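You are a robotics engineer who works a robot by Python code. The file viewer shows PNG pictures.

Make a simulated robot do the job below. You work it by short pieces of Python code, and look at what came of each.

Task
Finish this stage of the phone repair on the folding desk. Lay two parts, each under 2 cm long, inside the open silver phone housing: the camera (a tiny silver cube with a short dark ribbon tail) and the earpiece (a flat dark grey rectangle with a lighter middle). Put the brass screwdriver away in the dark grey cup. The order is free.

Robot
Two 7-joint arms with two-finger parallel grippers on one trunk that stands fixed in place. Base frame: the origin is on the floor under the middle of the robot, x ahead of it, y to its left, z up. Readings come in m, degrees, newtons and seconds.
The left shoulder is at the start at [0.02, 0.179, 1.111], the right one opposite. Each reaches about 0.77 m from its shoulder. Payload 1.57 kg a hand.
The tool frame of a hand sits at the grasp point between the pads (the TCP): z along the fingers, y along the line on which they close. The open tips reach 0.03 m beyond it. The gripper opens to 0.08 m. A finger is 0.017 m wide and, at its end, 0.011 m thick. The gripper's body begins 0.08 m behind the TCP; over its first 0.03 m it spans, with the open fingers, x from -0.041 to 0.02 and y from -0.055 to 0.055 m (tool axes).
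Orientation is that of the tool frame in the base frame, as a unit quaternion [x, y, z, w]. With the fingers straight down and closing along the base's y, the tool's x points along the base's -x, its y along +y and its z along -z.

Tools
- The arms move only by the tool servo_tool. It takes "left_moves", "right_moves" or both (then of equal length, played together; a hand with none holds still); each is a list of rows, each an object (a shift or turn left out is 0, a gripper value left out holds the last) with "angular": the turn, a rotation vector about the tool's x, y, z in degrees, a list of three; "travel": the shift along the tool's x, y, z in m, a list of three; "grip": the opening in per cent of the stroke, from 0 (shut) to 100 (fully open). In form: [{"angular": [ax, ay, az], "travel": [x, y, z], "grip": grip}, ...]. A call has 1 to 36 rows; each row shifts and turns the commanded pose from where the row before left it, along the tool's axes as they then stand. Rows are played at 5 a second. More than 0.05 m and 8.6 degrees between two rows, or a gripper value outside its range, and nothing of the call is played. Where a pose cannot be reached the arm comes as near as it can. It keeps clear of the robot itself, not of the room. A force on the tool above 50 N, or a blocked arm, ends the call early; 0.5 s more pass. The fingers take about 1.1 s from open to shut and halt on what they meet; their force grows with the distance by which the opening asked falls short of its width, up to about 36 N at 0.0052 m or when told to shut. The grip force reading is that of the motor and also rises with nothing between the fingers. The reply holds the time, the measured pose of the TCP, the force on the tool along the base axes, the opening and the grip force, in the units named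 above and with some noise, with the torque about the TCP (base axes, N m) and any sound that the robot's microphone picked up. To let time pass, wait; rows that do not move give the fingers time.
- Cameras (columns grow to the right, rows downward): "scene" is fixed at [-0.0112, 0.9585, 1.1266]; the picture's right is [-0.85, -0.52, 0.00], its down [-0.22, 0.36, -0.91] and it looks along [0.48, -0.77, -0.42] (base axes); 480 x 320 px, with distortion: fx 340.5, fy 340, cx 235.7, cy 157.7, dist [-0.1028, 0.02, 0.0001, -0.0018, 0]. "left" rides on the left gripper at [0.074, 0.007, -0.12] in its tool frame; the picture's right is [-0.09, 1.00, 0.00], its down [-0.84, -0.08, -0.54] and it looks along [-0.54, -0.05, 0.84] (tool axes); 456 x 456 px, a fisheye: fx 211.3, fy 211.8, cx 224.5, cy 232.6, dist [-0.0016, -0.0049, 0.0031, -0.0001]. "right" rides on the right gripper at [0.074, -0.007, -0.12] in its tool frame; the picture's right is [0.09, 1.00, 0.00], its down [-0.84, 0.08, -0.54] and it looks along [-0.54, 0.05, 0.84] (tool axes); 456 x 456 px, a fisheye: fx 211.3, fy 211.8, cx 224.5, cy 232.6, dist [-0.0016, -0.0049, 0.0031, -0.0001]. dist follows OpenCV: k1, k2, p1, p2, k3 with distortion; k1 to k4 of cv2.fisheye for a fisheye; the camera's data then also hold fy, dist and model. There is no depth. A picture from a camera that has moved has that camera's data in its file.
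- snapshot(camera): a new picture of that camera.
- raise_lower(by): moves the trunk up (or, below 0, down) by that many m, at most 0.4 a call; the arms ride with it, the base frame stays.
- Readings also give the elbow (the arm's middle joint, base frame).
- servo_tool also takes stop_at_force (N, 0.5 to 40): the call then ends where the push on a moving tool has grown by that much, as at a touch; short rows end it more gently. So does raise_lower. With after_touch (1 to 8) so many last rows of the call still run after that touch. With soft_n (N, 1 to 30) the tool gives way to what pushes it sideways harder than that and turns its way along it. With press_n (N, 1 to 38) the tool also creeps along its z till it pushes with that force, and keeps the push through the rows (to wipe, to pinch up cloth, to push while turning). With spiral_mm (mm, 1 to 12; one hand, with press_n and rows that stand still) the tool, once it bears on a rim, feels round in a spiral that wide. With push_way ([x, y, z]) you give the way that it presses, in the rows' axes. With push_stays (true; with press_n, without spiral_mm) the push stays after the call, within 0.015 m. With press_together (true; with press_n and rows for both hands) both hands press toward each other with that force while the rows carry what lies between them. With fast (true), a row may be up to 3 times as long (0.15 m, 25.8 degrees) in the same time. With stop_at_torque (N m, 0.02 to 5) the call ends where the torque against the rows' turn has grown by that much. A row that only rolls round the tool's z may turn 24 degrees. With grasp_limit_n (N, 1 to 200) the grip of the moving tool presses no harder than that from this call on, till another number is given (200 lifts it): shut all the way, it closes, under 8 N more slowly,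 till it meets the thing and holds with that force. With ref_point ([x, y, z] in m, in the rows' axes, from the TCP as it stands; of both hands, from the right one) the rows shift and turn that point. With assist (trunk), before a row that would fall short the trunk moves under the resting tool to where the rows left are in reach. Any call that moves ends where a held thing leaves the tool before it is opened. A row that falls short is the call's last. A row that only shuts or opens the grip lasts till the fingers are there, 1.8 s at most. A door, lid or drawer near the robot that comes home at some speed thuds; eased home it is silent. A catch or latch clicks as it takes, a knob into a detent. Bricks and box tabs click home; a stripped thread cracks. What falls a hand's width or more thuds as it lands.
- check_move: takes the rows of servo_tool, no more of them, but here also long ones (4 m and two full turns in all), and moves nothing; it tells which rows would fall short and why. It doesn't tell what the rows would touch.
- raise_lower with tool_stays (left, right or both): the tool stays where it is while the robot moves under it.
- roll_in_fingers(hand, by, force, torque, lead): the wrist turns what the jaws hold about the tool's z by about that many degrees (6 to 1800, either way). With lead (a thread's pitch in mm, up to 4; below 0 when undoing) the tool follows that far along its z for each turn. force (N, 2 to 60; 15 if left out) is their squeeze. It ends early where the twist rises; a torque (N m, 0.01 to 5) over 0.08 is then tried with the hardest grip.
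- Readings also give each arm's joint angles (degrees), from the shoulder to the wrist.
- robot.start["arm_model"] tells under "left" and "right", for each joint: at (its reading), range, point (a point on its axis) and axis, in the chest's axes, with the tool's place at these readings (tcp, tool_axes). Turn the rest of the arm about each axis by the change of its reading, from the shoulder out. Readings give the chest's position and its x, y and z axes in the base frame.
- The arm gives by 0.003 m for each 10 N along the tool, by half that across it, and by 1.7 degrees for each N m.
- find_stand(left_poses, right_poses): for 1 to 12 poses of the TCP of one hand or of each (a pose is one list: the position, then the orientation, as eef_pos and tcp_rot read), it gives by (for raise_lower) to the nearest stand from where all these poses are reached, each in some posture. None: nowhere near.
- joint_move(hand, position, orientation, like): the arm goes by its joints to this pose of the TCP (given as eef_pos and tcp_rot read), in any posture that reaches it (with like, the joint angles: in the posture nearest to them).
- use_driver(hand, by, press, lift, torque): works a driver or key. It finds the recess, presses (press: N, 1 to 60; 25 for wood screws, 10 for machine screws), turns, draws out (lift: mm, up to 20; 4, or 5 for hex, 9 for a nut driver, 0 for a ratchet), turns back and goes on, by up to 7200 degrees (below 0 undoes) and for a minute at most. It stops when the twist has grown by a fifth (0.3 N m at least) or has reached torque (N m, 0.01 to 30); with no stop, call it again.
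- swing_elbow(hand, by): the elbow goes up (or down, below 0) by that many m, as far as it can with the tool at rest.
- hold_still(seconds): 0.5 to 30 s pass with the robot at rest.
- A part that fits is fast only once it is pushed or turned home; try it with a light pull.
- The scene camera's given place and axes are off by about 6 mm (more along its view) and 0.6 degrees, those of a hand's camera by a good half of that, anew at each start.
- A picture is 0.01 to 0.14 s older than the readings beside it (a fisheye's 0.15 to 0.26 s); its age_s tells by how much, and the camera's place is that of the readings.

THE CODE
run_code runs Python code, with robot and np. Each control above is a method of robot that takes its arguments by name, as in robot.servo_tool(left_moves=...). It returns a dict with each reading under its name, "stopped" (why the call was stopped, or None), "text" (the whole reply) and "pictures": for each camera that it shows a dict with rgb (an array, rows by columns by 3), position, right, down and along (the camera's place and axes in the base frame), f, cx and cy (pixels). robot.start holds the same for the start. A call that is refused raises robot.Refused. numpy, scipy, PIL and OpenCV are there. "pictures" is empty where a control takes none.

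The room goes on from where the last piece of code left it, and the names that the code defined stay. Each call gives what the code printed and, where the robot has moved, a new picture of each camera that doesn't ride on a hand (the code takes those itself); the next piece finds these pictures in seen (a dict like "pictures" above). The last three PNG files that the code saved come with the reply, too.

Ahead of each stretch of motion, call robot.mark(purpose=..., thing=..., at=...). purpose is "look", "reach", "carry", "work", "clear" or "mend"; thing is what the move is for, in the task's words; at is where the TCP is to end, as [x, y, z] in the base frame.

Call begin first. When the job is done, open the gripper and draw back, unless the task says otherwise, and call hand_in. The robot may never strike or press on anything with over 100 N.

Request:
begin()

```text
The code runs in /workdir/runs/start0.
t: 0.0
left_eef_pos: [0.2847, 0.3611, 1.0225]
left_tcp_rot: [-0.001, 1.0, 0.0, 0.0]
left_contact_force: [-0.3, -0.4, -0.9]
left_torque: [0.01, -0.01, 0.0]
left_opening: 0.08
left_grip_force: 0.1
left_joint angles: [63.7, 85.2, -36.6, 116.6, 100.9, -115.2, 32.8]
left_elbow: [0.0679, 0.4656, 1.1138]
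right_eef_pos: [0.4299, 0.0145, 0.9441]
right_tcp_rot: [0.0, 1.0, -0.001, -0.001]
right_contact_force: [0.0, 0.4, -0.8]
right_torque: [0.01, -0.02, 0.02]
right_opening: 0.08
right_grip_force: 0.0
right_joint angles: [86.7, 13.7, -76.8, 83.4, -94.7, 101.9, -111.2]
right_elbow: [0.3079, -0.2216, 1.1022]
trunk travel left (down, up): [-0.164, 0.406]
chest position: [0.0001, 0.001, 1.1109]
chest axes: [[1.0, 0.0, 0.0], [0.0, 1.0, 0.0], [0.0, 0.0, 1.0]]
at 0 s; pictures: scene
```

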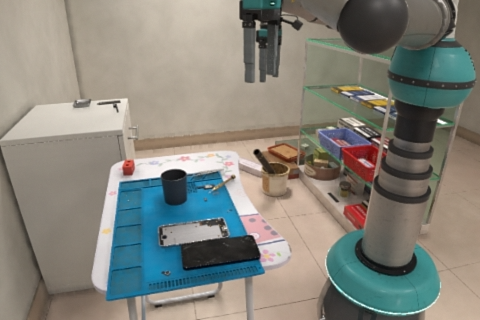

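```python
from PIL import Image
import cv2
print(robot.start.keys())
print(robot.start['arm_model'])
P={}
for c in ['scene','left','right']:
    r=robot.snapshot(camera=c)
    P[c]=r['pictures'][c]
    print({k:v for k,v in P[c].items() if k!='rgb'})
def save(p,name,scale=2,box=None):
    a=p['rgb'] if isinstance(p,dict) else p
    im=Image.fromarray(np.asarray(a).astype(np.uint8))
    if box: im=im.crop(box)
    im=im.resize((int(im.width*scale),int(im.height*scale)),Image.BICUBIC)
    im.save(name)
save(P['scene'],'s.png',5,(80,140,310,320))
save(P['left'],'l.png',2)
save(P['right'],'r.png',2)
```

```text
dict_keys(['stopped', 'text', 't', 'left_eef_pos', 'left_tcp_rot', 'left_contact_force', 'left_torque', 'left_opening', 'left_grip_force', 'left_joint angles', 'left_elbow', 'right_eef_pos', 'right_tcp_rot', 'right_contact_force', 'right_torque', 'right_opening', 'right_grip_force', 'right_joint angles', 'right_elbow', 'trunk travel left (down, up)', 'chest position', 'chest axes', 'pictures', 'arm_model'])
{'left': {'at': [63.75, 85.25, -36.6, 116.56, 100.92, -115.17, 32.76], 'range': [[-66.0, 170.0], [-23.0, 147.0], [-147.0, 147.0], [2.0, 144.0], [-164.0, 164.0], [-115.0, 115.0], [-172.0, 172.0]], 'point': [[0.02, 0.1132, 0.0], [0.02, 0.1792, 0.0], [0.0265, 0.2663, -0.0032], [0.0668, 0.468, 0.0023], [0.1454, 0.4505, 0.0437], [0.2845, 0.361, 0.1214], [0.2845, 0.361, 0.0664]], 'axis': [[0.0, -1.0, 0.0], [0.4423, 0.0, 0.8969], [-0.0743, -0.9966, 0.0367], [0.4537, -0.0665, -0.8887], [-0.7611, 0.4898, -0.4253], [-0.5411, -0.8409, -0.0001], [0.0, -0.0001, 1.0]], 'slides': [False, False, False, False, False, False, False], 'tcp': [0.2845, 0.361, -0.0886], 'tool_axes': [[-1.0, -0.0001, 0.0], [-0.0001, 1.0, 0.0001], [0.0, 0.0001, -1.0]]}, 'right': {'at': [86.67, 13.68, -76.79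, 83.39, -94.73, 101.94, -111.15], 'range': [[-66.0, 170.0], [-23.0, 147.0], [-147.0, 147.0], [2.0, 144.0], [-164.0, 164.0], [-115.0, 115.0], [-172.0, 172.0]], 'point': [[0.02, -0.1132, 0.0], [0.02, -0.1792, 0.0], [0.1047, -0.1999, -0.0049], [0.3093, -0.2213, -0.0103], [0.3662, -0.1525, 0.0052], [0.4307, 0.0142, 0.043], [0.4307, 0.0142, -0.012]], 'axis': [[0.0, -1.0, 0.0], [-0.0581, 0.0, -0.9983], [0.97, -0.2365, -0.0564], [0.0026, -0.2221, 0.975], [0.3531, 0.9124, 0.2069], [-0.9326, 0.3609, 0.0001], [-0.0001, 0.0001, -1.0]], 'slides': [False, False, False, False, False, False, False], 'tcp': [0.4307, 0.0142, -0.167], 'tool_axes': [[-1.0, 0.0, 0.0001], [0.0, 1.0, 0.0001], [-0.0001, 0.0001, -1.0]]}}
{'position': array([-0.0112,  0.9585,  1.1266]), 'right': array([-0.8515, -0.5244,  0.    ]), 'down': array([-0.2187,  0.3552, -0.9088]), 'along': array([ 0.4766, -0.7739, -0.4171]), 'f': 340.5, 'cx': 235.7, 'cy': 157.7, 'fy': 340.0, 'dist': array([-1.028e-01,  2.000e-02,  1.000e-04, -1.800e-03,  0.000e+00]), 'model': 'radial', 'age_s': 0.021}
{'position': array([0.2104, 0.3685, 1.1465]), 'right': array([ 9.320e-02,  9.957e-01, -8.000e-04]), 'down': array([ 0.8368, -0.0779,  0.5419]), 'along': array([ 0.5395, -0.0511, -0.8404]), 'f': 211.3, 'cx': 224.5, 'cy': 232.6, 'fy': 211.8, 'dist': array([-0.0016, -0.0049,  0.0031, -0.0001]), 'model': 'fisheye', 'age_s': 0.168}
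{'position': array([0.3565, 0.0067, 1.0654]), 'right': array([-0.0917,  0.9957, -0.0021]), 'down': array([0.8368, 0.0782, 0.542 ]), 'along': array([ 0.5399,  0.0479, -0.8404]), 'f': 211.3, 'cx': 224.5, 'cy': 232.6, 'fy': 211.8, 'dist': array([-0.0016, -0.0049,  0.0031, -0.0001]), 'model': 'fisheye', 'age_s': 0.176}
at 0 s; pictures: s.png, l.png, r.png
```

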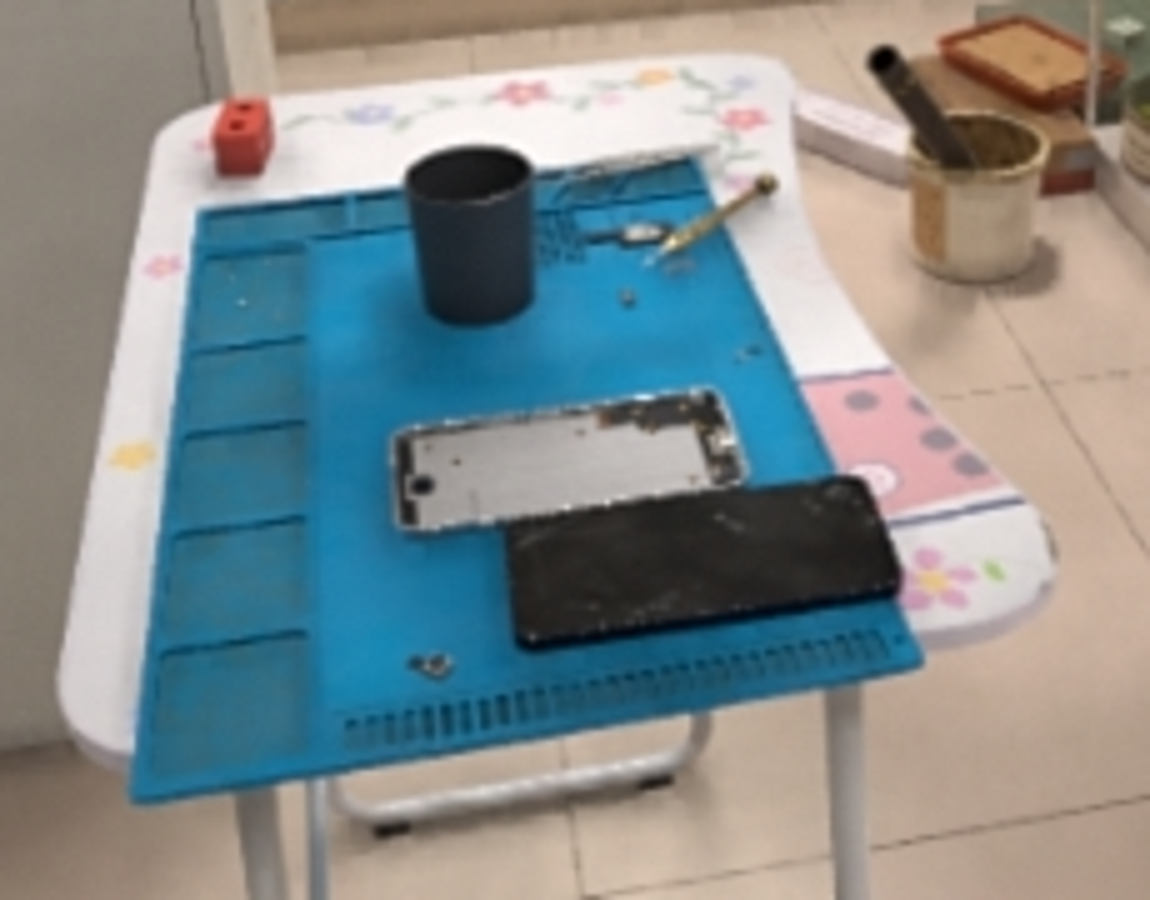

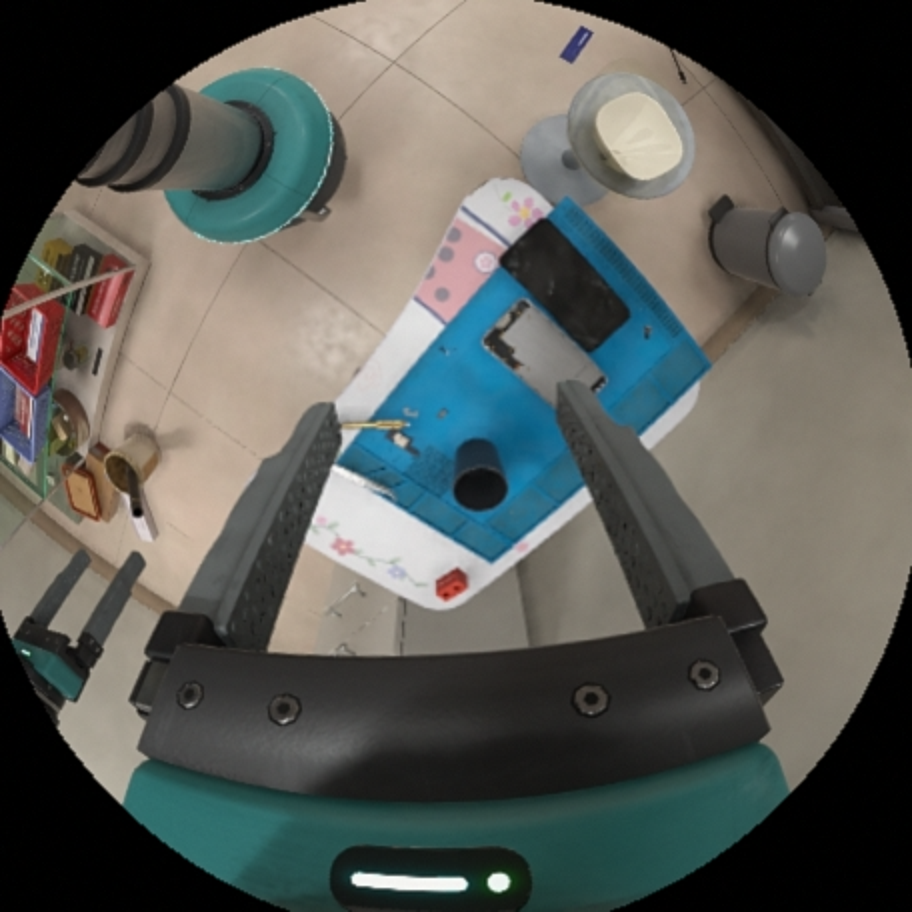

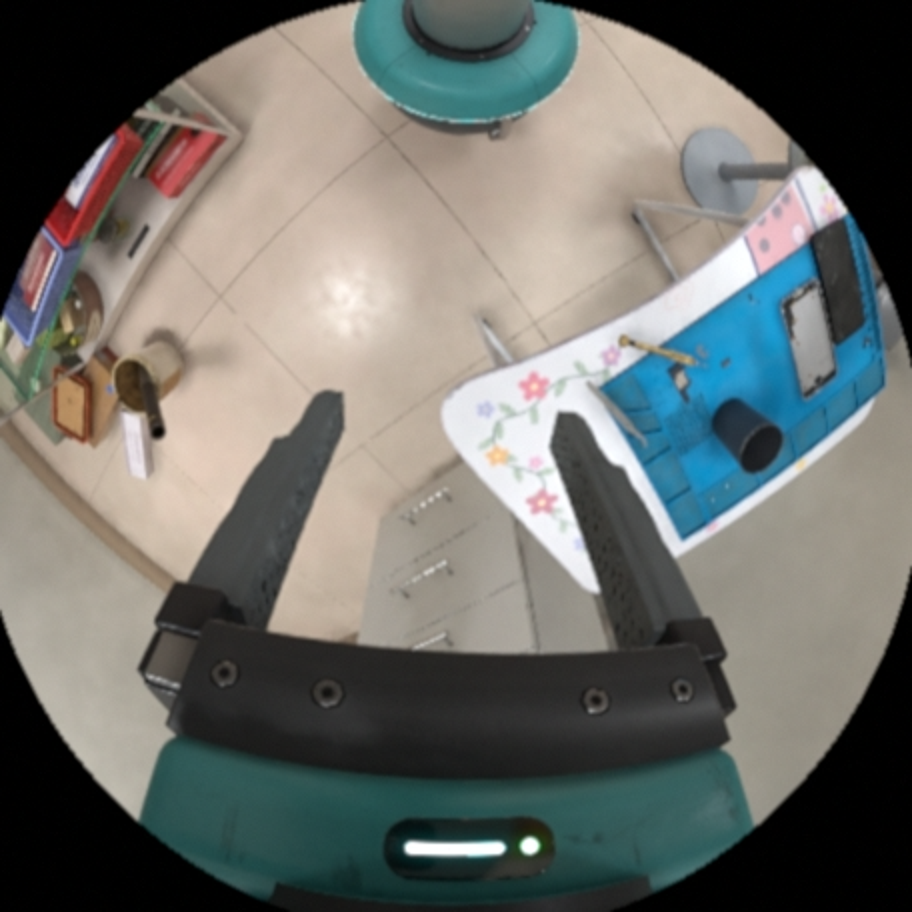

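```python
from scipy.spatial.transform import Rotation as Rot
def ray(p,u,v):
    K=np.array([[p['f'],0,p['cx']],[0,p.get('fy',p['f']),p['cy']],[0,0,1.]])
    pt=np.array([[[u,v]]],float)
    if p['model']=='fisheye':
        x=(u-p['cx'])/p['f']; y=(v-p['cy'])/p['fy']
        td=np.hypot(x,y); th=td; k=p['dist']
        for _ in range(20):
            th=td/(1+k[0]*th**2+k[1]*th**4+k[2]*th**6+k[3]*th**8)
        s=np.sin(th)/max(td,1e-9)
        d=np.array([x*s,y*s,np.cos(th)])
    else:
        n=cv2.undistortPoints(pt,K,np.array(p['dist']))[0,0]
        d=np.array([n[0],n[1],1.])
    w=d[0]*np.array(p['right'])+d[1]*np.array(p['down'])+d[2]*np.array(p['along'])
    return np.array(p['position']),w/np.linalg.norm(w)
def proj(p,X):
    d=np.array(X)-p['position']
    c=np.array([d@p['right'],d@p['down'],d@p['along']])
    k=p['dist']
    if p['model']=='fisheye':
        r=np.hypot(c[0],c[1]); th=np.arctan2(r,c[2])
        td=th*(1+k[0]*th**2+k[1]*th**4+k[2]*th**6+k[3]*th**8)
        return np.array([p['cx']+p['f']*td*c[0]/r,p['cy']+p['fy']*td*c[1]/r])
    K=np.array([[p['f'],0,p['cx']],[0,p['fy'],p['cy']],[0,0,1.]])
    return cv2.projectPoints(c[None],np.zeros(3),np.zeros(3),K,np.array(k))[0][0,0]
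def onz(p,u,v,z):
    o,d=ray(p,u,v); return o+d*(z-o[2])/d[2]
def tri(obs):
    A=np.zeros((3,3));b=np.zeros(3)
    rs=[ray(*o) for o in obs]
    for o,d in rs:
        M=np.eye(3)-np.outer(d,d);A+=M;b+=M@o
    X=np.linalg.solve(A,b)
    return X,[round(float(np.linalg.norm(np.cross(X-o,d))),4) for o,d in rs]
def crop(p,name,box,scale,grid=10):
    from PIL import ImageDraw
    im=Image.fromarray(np.asarray(p['rgb']).astype(np.uint8)).crop(box)
    im=im.resize((im.width*scale,im.height*scale),Image.BICUBIC)
    dr=ImageDraw.Draw(im)
    for u in range((box[0]+grid-1)//grid*grid,box[2],grid):
        x=(u-box[0]+0.5)*scale; dr.line([(x,0),(x,8)],fill=(255,255,0)); dr.text((x+2,8),str(u),fill=(255,255,0))
    for v in range((box[1]+grid-1)//grid*grid,box[3],grid):
        y=(v-box[1]+0.5)*scale; dr.line([(0,y),(8,y)],fill=(255,255,0)); dr.text((10,y-5),str(v),fill=(255,255,0))
    im.save(name)
np.set_printoptions(precision=4,suppress=True)
def avg(c,n=6):
    ps=[robot.snapshot(camera=c)['pictures'][c] for _ in range(n)]
    p=dict(ps[-1]); p['rgb']=np.mean([q['rgb'].astype(float) for q in ps],0).round().astype(np.uint8)
    for k in ['position','right','down','along']: p[k]=np.mean([q[k] for q in ps],0)
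    return p
for c in P: P[c]=avg(c)
crop(P['left'],'l.png',(150,85,370,310),5)
crop(P['right'],'r.png',(280,90,456,280),6)
crop(P['scene'],'s.png',(140,150,280,290),8)
```

```text
at 0 s; pictures: l.png, r.png, s.png
```

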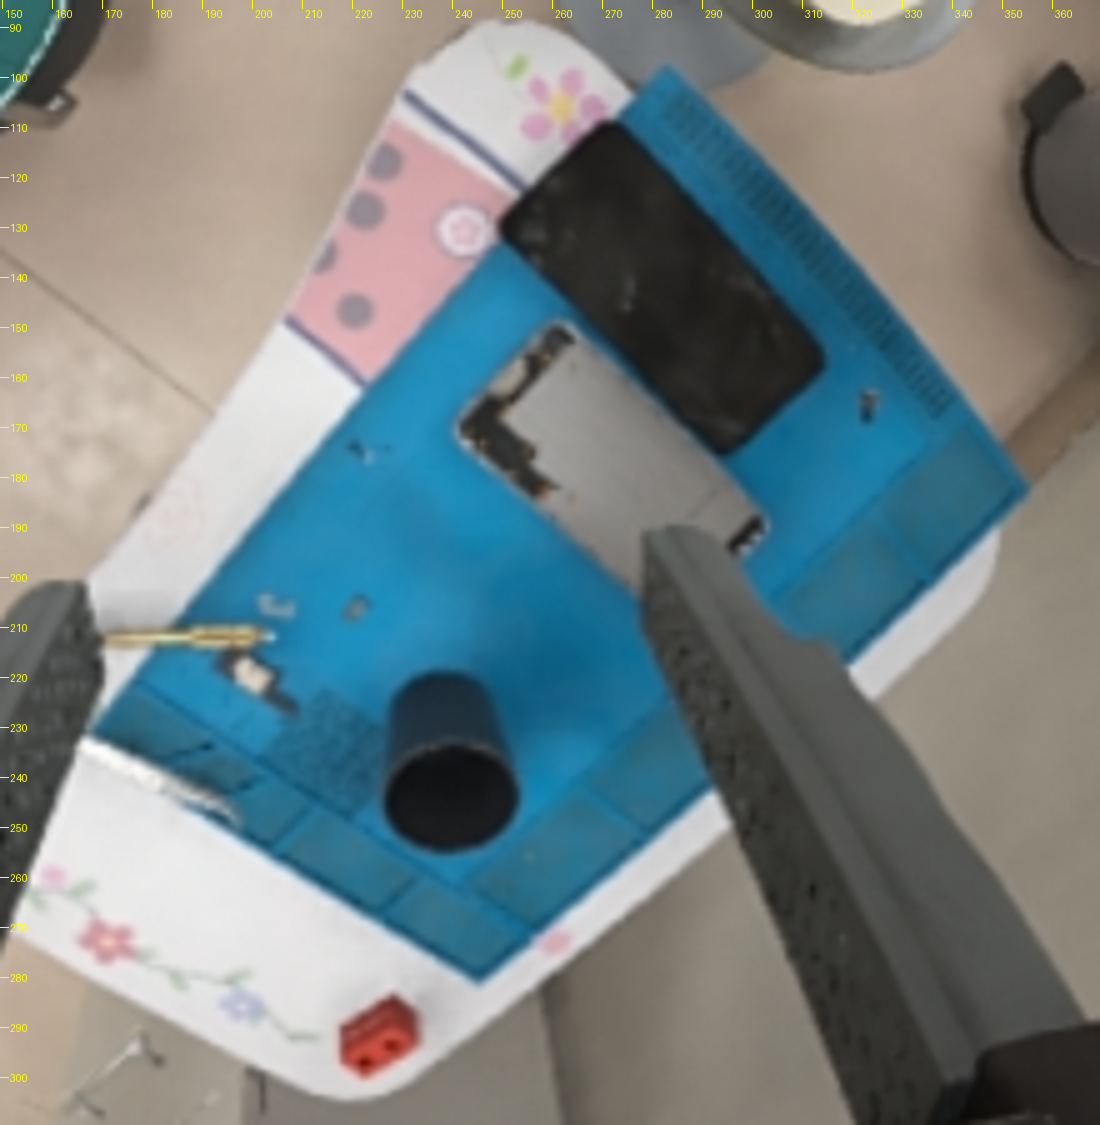

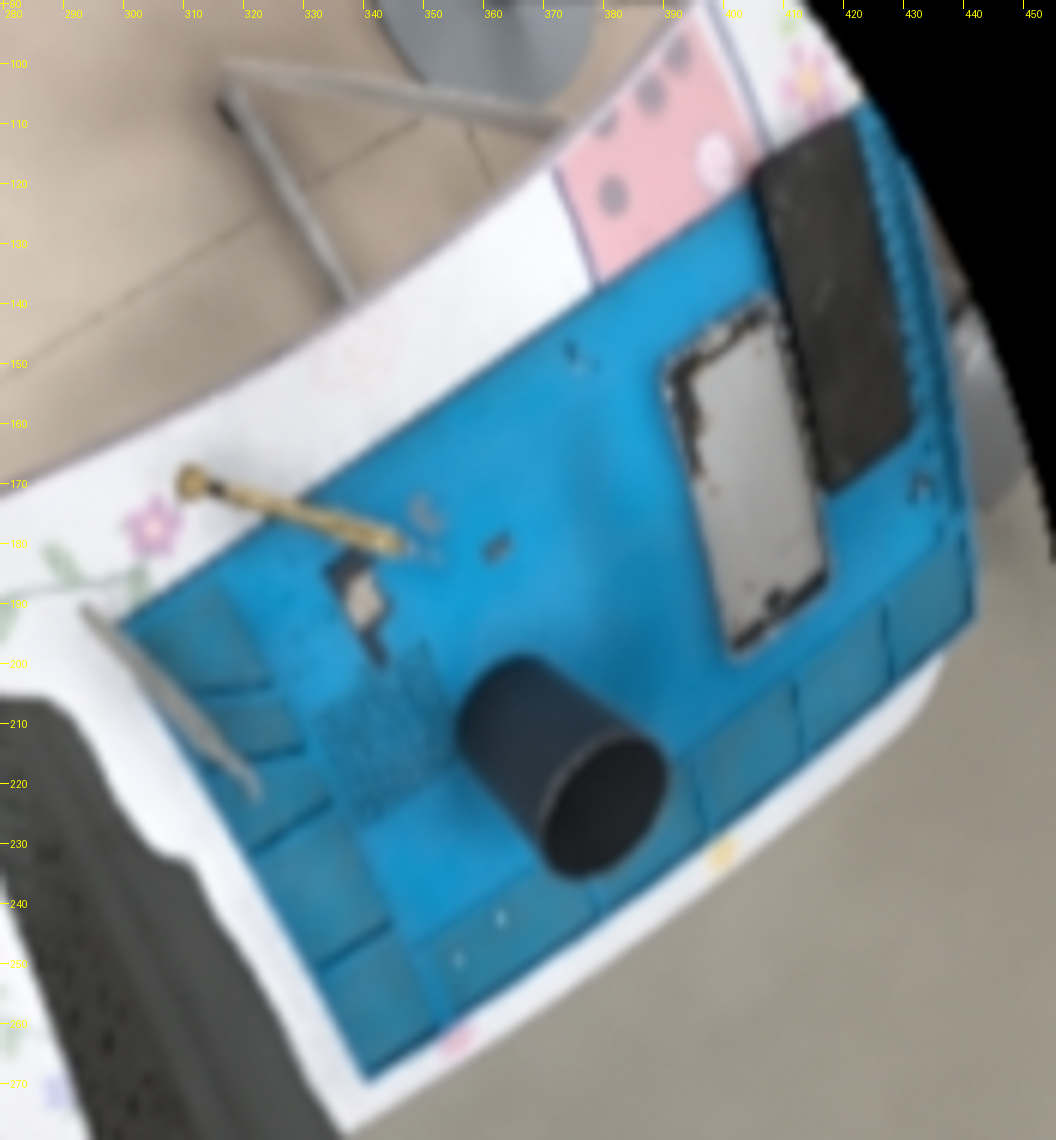

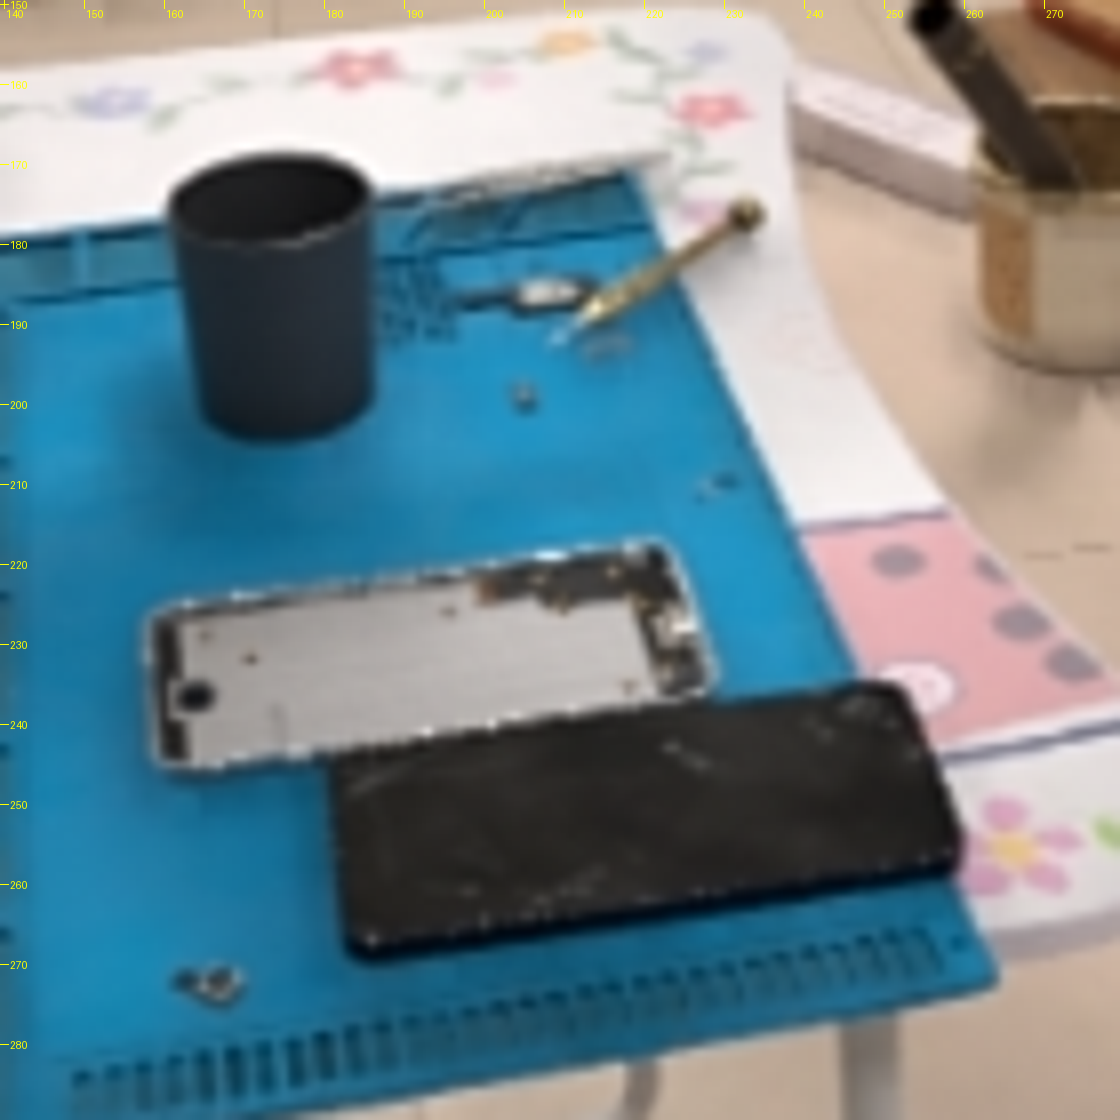

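```python
L,R,S=P['left'],P['right'],P['scene']
def l_(x,y): return (L,150+x/5-.5,85+y/5-.5)
def r_(x,y): return (R,280+x/6-.5,90+y/6-.5)
def s_(x,y): return (S,140+x/8-.5,150+y/8-.5)
pts={
'ear':[l_(357,607),r_(497,548),s_(524,396)],
'cam':[l_(868,403),r_(923,485),s_(217,982)],
'matcorner_far':[l_(480,985),r_(368,1083)],
'matcorner_near':[l_(668,65),s_(998,985)],
'dot':[l_(355,311),r_(613,196),s_(897,560)],
'bigpart':[l_(251,675),r_(364,600),s_(545,293)],
'sd_cap':[r_(192,483),s_(745,214)],
'sd_neck':[l_(258,636),r_(405,547),s_(580,320)],
'cuptop':[l_(451,798),r_(603,806),s_(270,198)],
'smallx':[l_(356,447),r_(571,352),s_(724,482)],
'brk':[l_(277,605),r_(425,512),s_(607,345)],
'flower':[l_(562,106),r_(810,84),s_(1014,848)],
}
for k,o in pts.items():
    print(k,*tri(o))
    if len(o)==3: print('    LR',*tri(o[:2]),' LS',*tri([o[0],o[2]]))
```

```text
ear [0.4522 0.3413 0.6506] [0.0074, 0.0038, 0.0105]
    LR [0.4461 0.3373 0.6538] [0.0016, 0.0016]  LS [0.4563 0.3394 0.6476] [0.0087, 0.0087]
cam [0.3531 0.6072 0.6567] [0.0061, 0.001, 0.0068]
    LR [0.3504 0.6069 0.6542] [0.0027, 0.0027]  LS [0.3529 0.6075 0.6578] [0.0064, 0.0064]
matcorner_far [0.7222 0.39   0.6553] [0.0018, 0.0018]
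matcorner_near [0.1918 0.5054 0.6566] [0.01, 0.01]
dot [0.3009 0.3553 0.6501] [0.0091, 0.0034, 0.0124]
    LR [0.2953 0.3521 0.6513] [0.0028, 0.0028]  LS [0.303  0.3551 0.6491] [0.0107, 0.0107]
bigpart [0.485  0.2824 0.6528] [0.0084, 0.0047, 0.0111]
    LR [0.4769 0.2775 0.6601] [0.0012, 0.0012]  LS [0.4926 0.2773 0.646 ] [0.0089, 0.0089]
sd_cap [0.4564 0.2017 0.6543] [0.0084, 0.0084]
sd_neck [0.4613 0.2918 0.6547] [0.0099, 0.0057, 0.0127]
    LR [0.452  0.2855 0.6647] [0.0013, 0.0013]  LS [0.4707 0.2849 0.6452] [0.0099, 0.0099]
cuptop [0.5237 0.3813 0.7226] [0.0052, 0.0038, 0.0077]
    LR [0.5179 0.3771 0.7256] [0.0002, 0.0002]  LS [0.5288 0.3792 0.7196] [0.0059, 0.0059]
smallx [0.3669 0.3498 0.6518] [0.0086, 0.0035, 0.0117]
    LR [0.3611 0.3458 0.6546] [0.0025, 0.0025]  LS [0.3699 0.3485 0.6493] [0.0101, 0.0101]
brk [0.446  0.3004 0.6518] [0.0074, 0.0048, 0.0114]
    LR [0.4393 0.2964 0.6558] [0.0009, 0.0009]  LS [0.4511 0.2979 0.6481] [0.009, 0.009]
flower [0.2112 0.4555 0.6526] [0.0098, 0.002, 0.0116]
    LR [0.2055 0.4541 0.6507] [0.004, 0.004]  LS [0.2117 0.4564 0.6539] [0.0107, 0.0107]
at 0 s; pictures: none, as the robot has not moved
```

```python
def projN(p,X):
    d=X-np.array(p['position'])
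    c=np.stack([d@p['right'],d@p['down'],d@p['along']],-1);k=p['dist']
    if p['model']=='fisheye':
        r=np.hypot(c[...,0],c[...,1])+1e-12; th=np.arctan2(r,c[...,2])
        td=th*(1+k[0]*th**2+k[1]*th**4+k[2]*th**6+k[3]*th**8)
        return p['cx']+p['f']*td*c[...,0]/r,p['cy']+p['fy']*td*c[...,1]/r
    x=c[...,0]/c[...,2];y=c[...,1]/c[...,2];r2=x*x+y*y
    f=1+k[0]*r2+k[1]*r2**2+k[4]*r2**3
    xd=x*f+2*k[2]*x*y+k[3]*(r2+2*x*x); yd=y*f+k[2]*(r2+2*y*y)+2*k[3]*x*y
    return p['cx']+p['f']*xd,p['cy']+p['fy']*yd
def top(p,name,c,half,z,n=1000,grid=0.02,marks=()):
    # picture: up = +x, left = +y
    from PIL import ImageDraw
    t=(np.arange(n)+.5)/n*2*half-half
    X=np.zeros((n,n,3)); X[...,0]=c[0]-t[:,None]; X[...,1]=c[1]-t[None,:]; X[...,2]=z
    u,v=projN(p,X)
    a=cv2.remap(np.asarray(p['rgb']),u.astype(np.float32),v.astype(np.float32),cv2.INTER_CUBIC)
    im=Image.fromarray(a);dr=ImageDraw.Draw(im)
    px=lambda x,y:((c[1]-y+half)/(2*half)*n,(c[0]-x+half)/(2*half)*n)
    xs=np.arange(np.ceil((c[0]-half)/grid),(c[0]+half)/grid)*grid
    ys=np.arange(np.ceil((c[1]-half)/grid),(c[1]+half)/grid)*grid
    for x in xs: dr.text((2,px(x,0)[1]-5),'%.3f'%x,fill=(255,255,0))
    for y in ys: dr.text((px(0,y)[0]-14,2),'%.3f'%y,fill=(255,255,0))
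    for x in xs:
        for y in ys:
            a_,b_=px(x,y); dr.ellipse([a_-1,b_-1,a_+1,b_+1],fill=(255,255,0))
    for m in marks:
        a_,b_=px(m[0],m[1]); dr.line([a_-6,b_,a_+6,b_],fill=(255,0,0)); dr.line([a_,b_-6,a_,b_+6],fill=(255,0,0))
    im.save(name)
top(L,'l.png',(0.42,0.40),0.26,0.654)
top(S,'s.png',(0.42,0.40),0.26,0.654)
top(R,'r.png',(0.42,0.40),0.26,0.654)
```

```text
at 0 s; pictures: l.png, s.png, r.png
```

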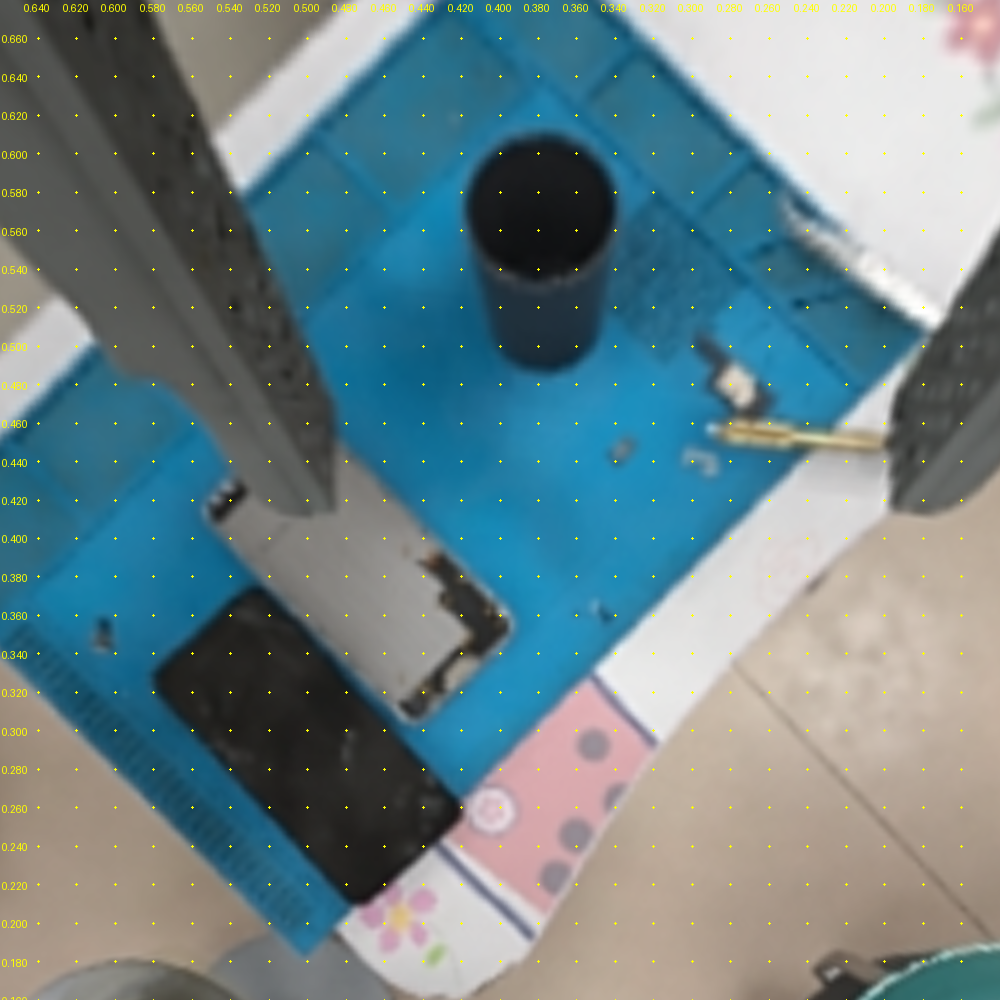

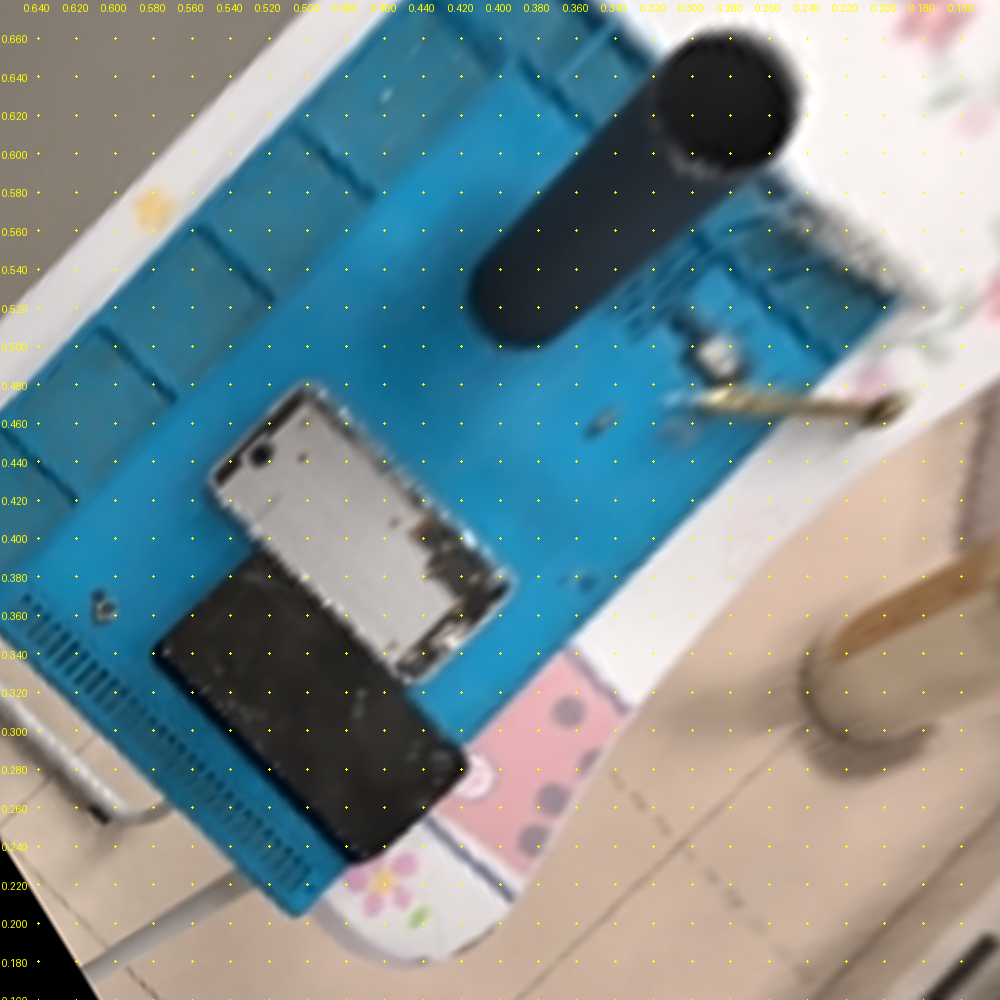

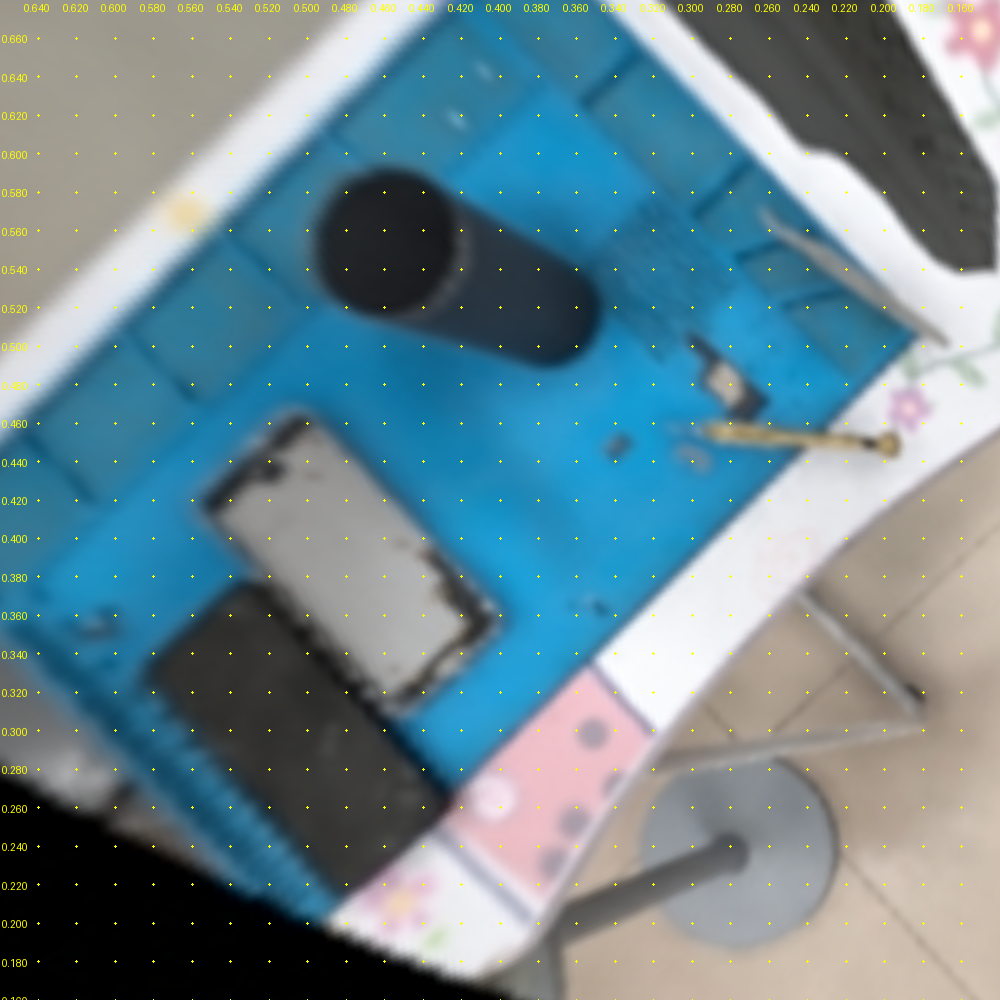

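```python
R0=Rot.from_quat([0,1,0,0])
def ori(yaw,tilt=0):
    # tilt>0: fingers lean toward tool +x (camera side)
    return Rot.from_euler('z',yaw,degrees=True)*R0*Rot.from_euler('y',tilt,degrees=True)
def pose(p,r): return list(map(float,p))+list(map(float,r.as_quat()))
poses={
'cam':pose([0.35,0.607,0.684],ori(0)),
'cam_up':pose([0.35,0.607,0.76],ori(0)),
'hous':pose([0.41,0.495,0.688],ori(-20)),
'ear':pose([0.446,0.337,0.684],ori(-45)),
'sd':pose([0.452,0.225,0.684],ori(-94,20)),
'cup':pose([0.52,0.38,0.76],ori(0,-45)),
'cup_up':pose([0.53,0.38,0.84],ori(0,-45)),
}
for k,p in poses.items():
    print(k,robot.find_stand(left_poses=[p])['text'])
print(robot.find_stand(left_poses=list(poses.values()))['text'])
print(ori(-94,20).as_matrix(),ori(0,-45).as_matrix())
```

```text
cam by: None
cam_up by: None
hous by: -0.1
ear by: -0.1
sd by: -0.1
cup by: 0.0
cup_up by: 0.0
by: None
[[ 0.0655  0.9976  0.0239]
 [ 0.9374 -0.0698  0.3412]
 [ 0.342   0.     -0.9397]] [[-0.7071  0.      0.7071]
 [ 0.      1.      0.    ]
 [-0.7071  0.     -0.7071]]
at 0 s; pictures: scene
```

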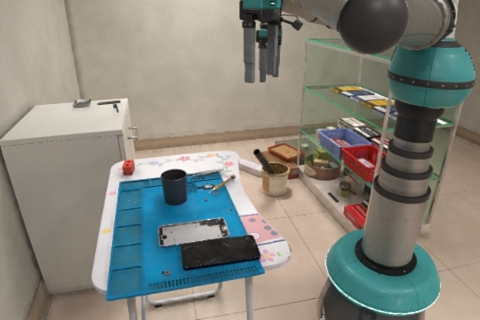

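```python
from scipy.optimize import least_squares
AM=robot.start['arm_model']['left']
def fk(q):
    pts=np.array(AM['point']);ax=np.array(AM['axis']);dq=np.radians(np.array(q)-AM['at'])
    Rm=np.eye(3);t=np.zeros(3);js=[]
    for i in range(7):
        js.append(Rm@pts[i]+t)
        Ri=Rot.from_rotvec(ax[i]/np.linalg.norm(ax[i])*dq[i]).as_matrix()
        t=t+Rm@(pts[i]-Ri@pts[i]);Rm=Rm@Ri
    return Rm@np.array(AM['tcp'])+t,Rm@np.array(AM['tool_axes']).T,js
for e in [2,10,20,30,40,50,60]:
    q=list(AM['at']);q[3]=e;_,_,js=fk(q);print(e,np.linalg.norm(js[5]-js[1]))
for t in [0,-4,-8,-12,-16,-20]:
    r=ori(0,t);p=np.array([0.348,0.607,0.654])-0.03*r.apply([0,0,1])
    w=p-0.21*r.apply([0,0,1])
    print(t,robot.find_stand(left_poses=[pose(p,r)])['text'],np.linalg.norm(w-[0.02,0.18,0.96]))
```

```text
2 0.560849945134689
10 0.562758416523957
20 0.561294752816928
30 0.5555661146996398
40 0.545616314763692
50 0.531521470886051
60 0.513389463391645
0 by: None 0.5424656671163622
-4 by: None 0.5325827006874725
-8 by: -0.1 0.523246608252825
-12 by: -0.1 0.5145338315425629
-16 by: -0.1 0.5065200260609163
-20 by: -0.1 0.4992787763301906
at 0 s; pictures: scene
```

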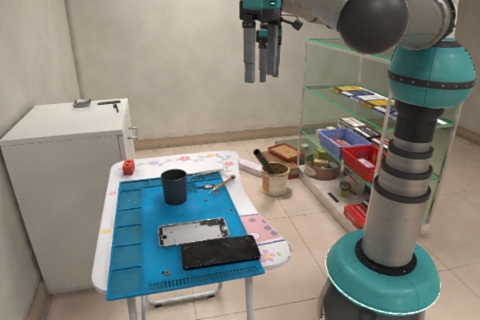

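```python
print('showcase floor corner',onz(R,121,67,0),onz(R,55,175,0))
from scipy.spatial.transform import Slerp
st=dict(robot.start)
def cur(): return np.array(st['left_eef_pos']),Rot.from_quat(st['left_tcp_rot'])
def rows_from(ps,rs,grips=None):
    rows=[]
    for i in range(1,len(ps)):
        row={'travel':[float(x) for x in rs[i-1].inv().apply(ps[i]-ps[i-1])],'angular':[float(x) for x in (rs[i-1].inv()*rs[i]).as_rotvec(degrees=True)]}
        if grips is not None and grips[i-1] is not None: row['grip']=float(grips[i-1])
        rows.append(row)
    return rows
def plan(wps,grip=None,v=0.035,w=7.0,start=None,smooth=0.25,nmin=2,grip_from=0):
    p0,r0=start or cur()
    Ps=[p0]+[np.array(a,float) for a,b in wps];Rs=[r0]+[b for a,b in wps]
    c=[0]
    for i in range(1,len(Ps)):
        c.append(c[-1]+max(np.linalg.norm(Ps[i]-Ps[i-1])/v,np.degrees((Rs[i-1].inv()*Rs[i]).magnitude())/w,1e-3))
    c=np.array(c);T=c[-1]
    n=max(nmin,int(np.ceil(T+1.5)))
    sp=np.minimum(1,np.minimum(np.arange(n)+0.8,np.arange(n)[::-1]+0.8)/2.2)
    s=np.concatenate([[0],np.cumsum(sp)]);s=s/s[-1]*T;s[-1]=T
    ps=np.stack([np.interp(s,c,np.array(Ps)[:,k]) for k in range(3)],1)
    if len(wps)>1 and smooth: ps[1:-1]=ps[1:-1]*(1-2*smooth)+smooth*(ps[:-2]+ps[2:])
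    rs=Slerp(c,Rot.concatenate(Rs))(np.clip(s,0,T))
    return rows_from(ps,rs,[grip if i>=grip_from else None for i in range(n)])
def show(r):
    global st
    st=r
    print('t',r['t'],'stopped',r['stopped'],'pos',r['left_eef_pos'],'rot',r['left_tcp_rot'],'F',r['left_contact_force'],'open',r['left_opening'],'gf',r['left_grip_force'],'q',r['left_joint angles'],'chest',r.get('chest position'))
    for ln in r['text'].split('\n'):
        if not ln.startswith(('left_','right_','t:','chest','trunk')): print('  >',ln)
def go(rows,**k):
    r=robot.servo_tool(left_moves=rows,**k);show(r);return r
def tcp_for(tip,r): return np.array(tip,float)-0.03*r.apply([0,0,1])
def tip():
    p,r=cur();return p+0.03*r.apply([0,0,1])
robot.mark(purpose='reach',thing='camera',at=[0.343,0.607,0.684])
show(robot.raise_lower(by=-0.14))
L1=avg('left');R1=avg('right')
top(L1,'l.png',(0.42,0.42),0.24,0.654)
top(R1,'r.png',(0.45,0.30),0.12,0.654)
rc=ori(0,-10)
rows=plan([(tcp_for([0.345,0.607,0.71],rc),rc)],grip=35)
print(robot.check_move(left_moves=rows+plan([(tcp_for([0.348,0.607,0.654],rc),rc)],start=(tcp_for([0.345,0.607,0.71],rc),rc)))['text'])
```

```text
showcase floor corner [ 0.1084 -0.5391  0.    ] [ 0.6992 -1.0756  0.    ]
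t 2.3 stopped None pos [0.2833, 0.3601, 0.8823] rot [-0.001, 1.0, 0.0, 0.0] F [0.0, 0.6, 0.0] open 0.08 gf 0.0 q [65.0, 85.3, -37.7, 116.5, 101.1, -115.3, 32.8] chest [0.0, -0.0003, 0.9698]
every row is in reach
at 2 s; pictures: scene, l.png, r.png
```

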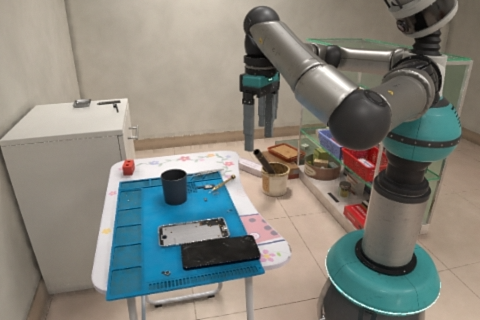

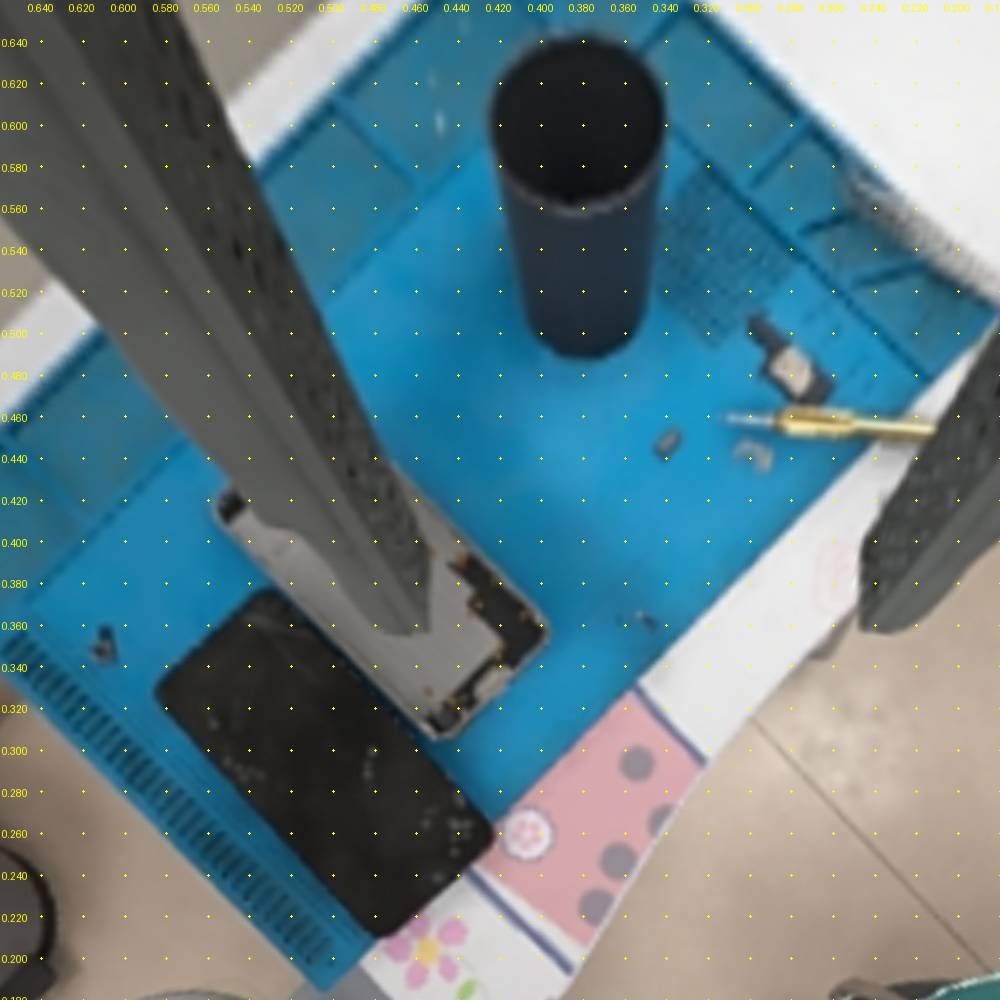

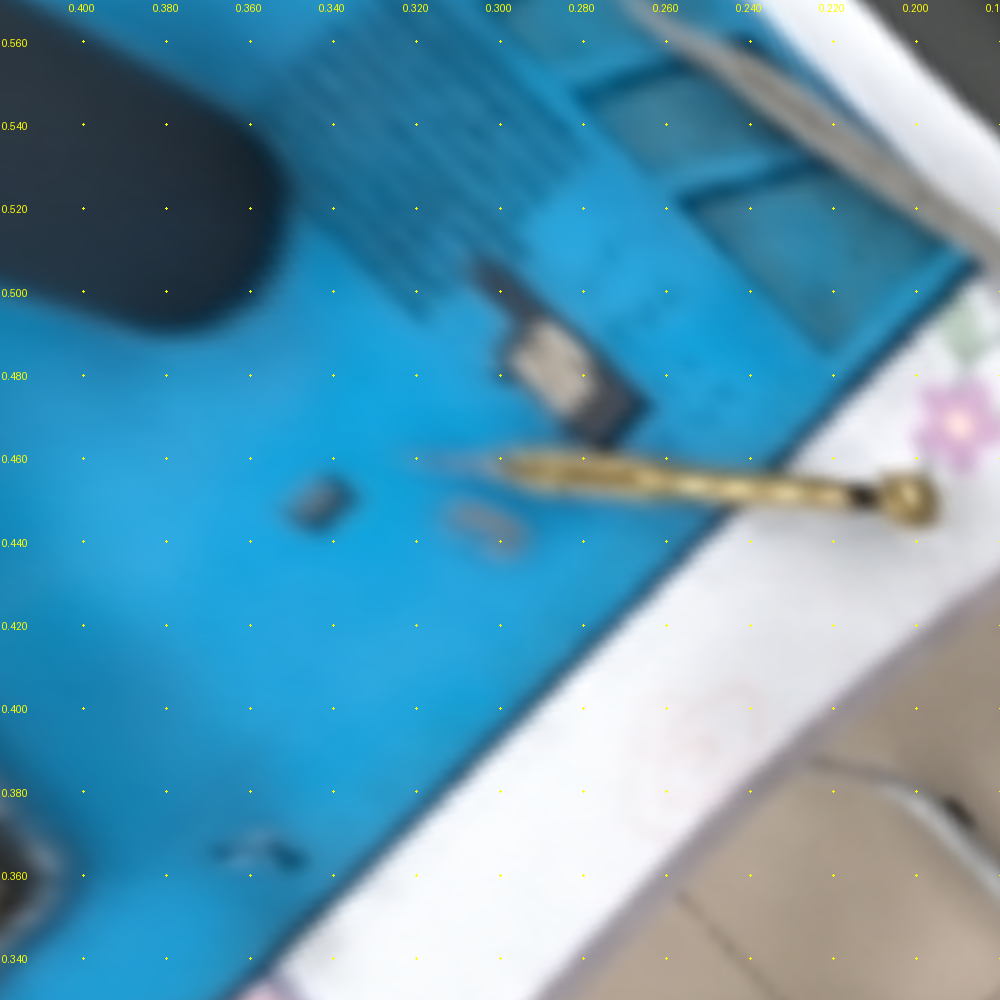

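```python
robot.mark(purpose='reach',thing='camera',at=[0.341,0.606,0.687])
go(plan([(tcp_for([0.340,0.604,0.702],rc),rc)],grip=32))
L2=avg('left')
save(L2,'l.png',2)
top(L2,'t.png',(0.35,0.605),0.03,0.657,grid=0.005)
top(L2,'t2.png',(0.39,0.52),0.13,0.657,grid=0.02)
print(tip())
```

```text
t 4.8 stopped None pos [0.3373, 0.6049, 0.7323] rot [0.0, 0.996, 0.0, 0.087] F [0.9, 0.3, 0.4] open 0.0256 gf 0.0 q [50.1, 84.7, -51.5, 61.1, 92.0, -78.2, -25.3] chest [-0.0001, -0.0003, 0.9698]
  > left joints allow a turn about the tool's z of: [140.0, -190.0]
[0.3425 0.6049 0.7028]
at 5 s; pictures: scene, l.png, t.png, t2.png
```

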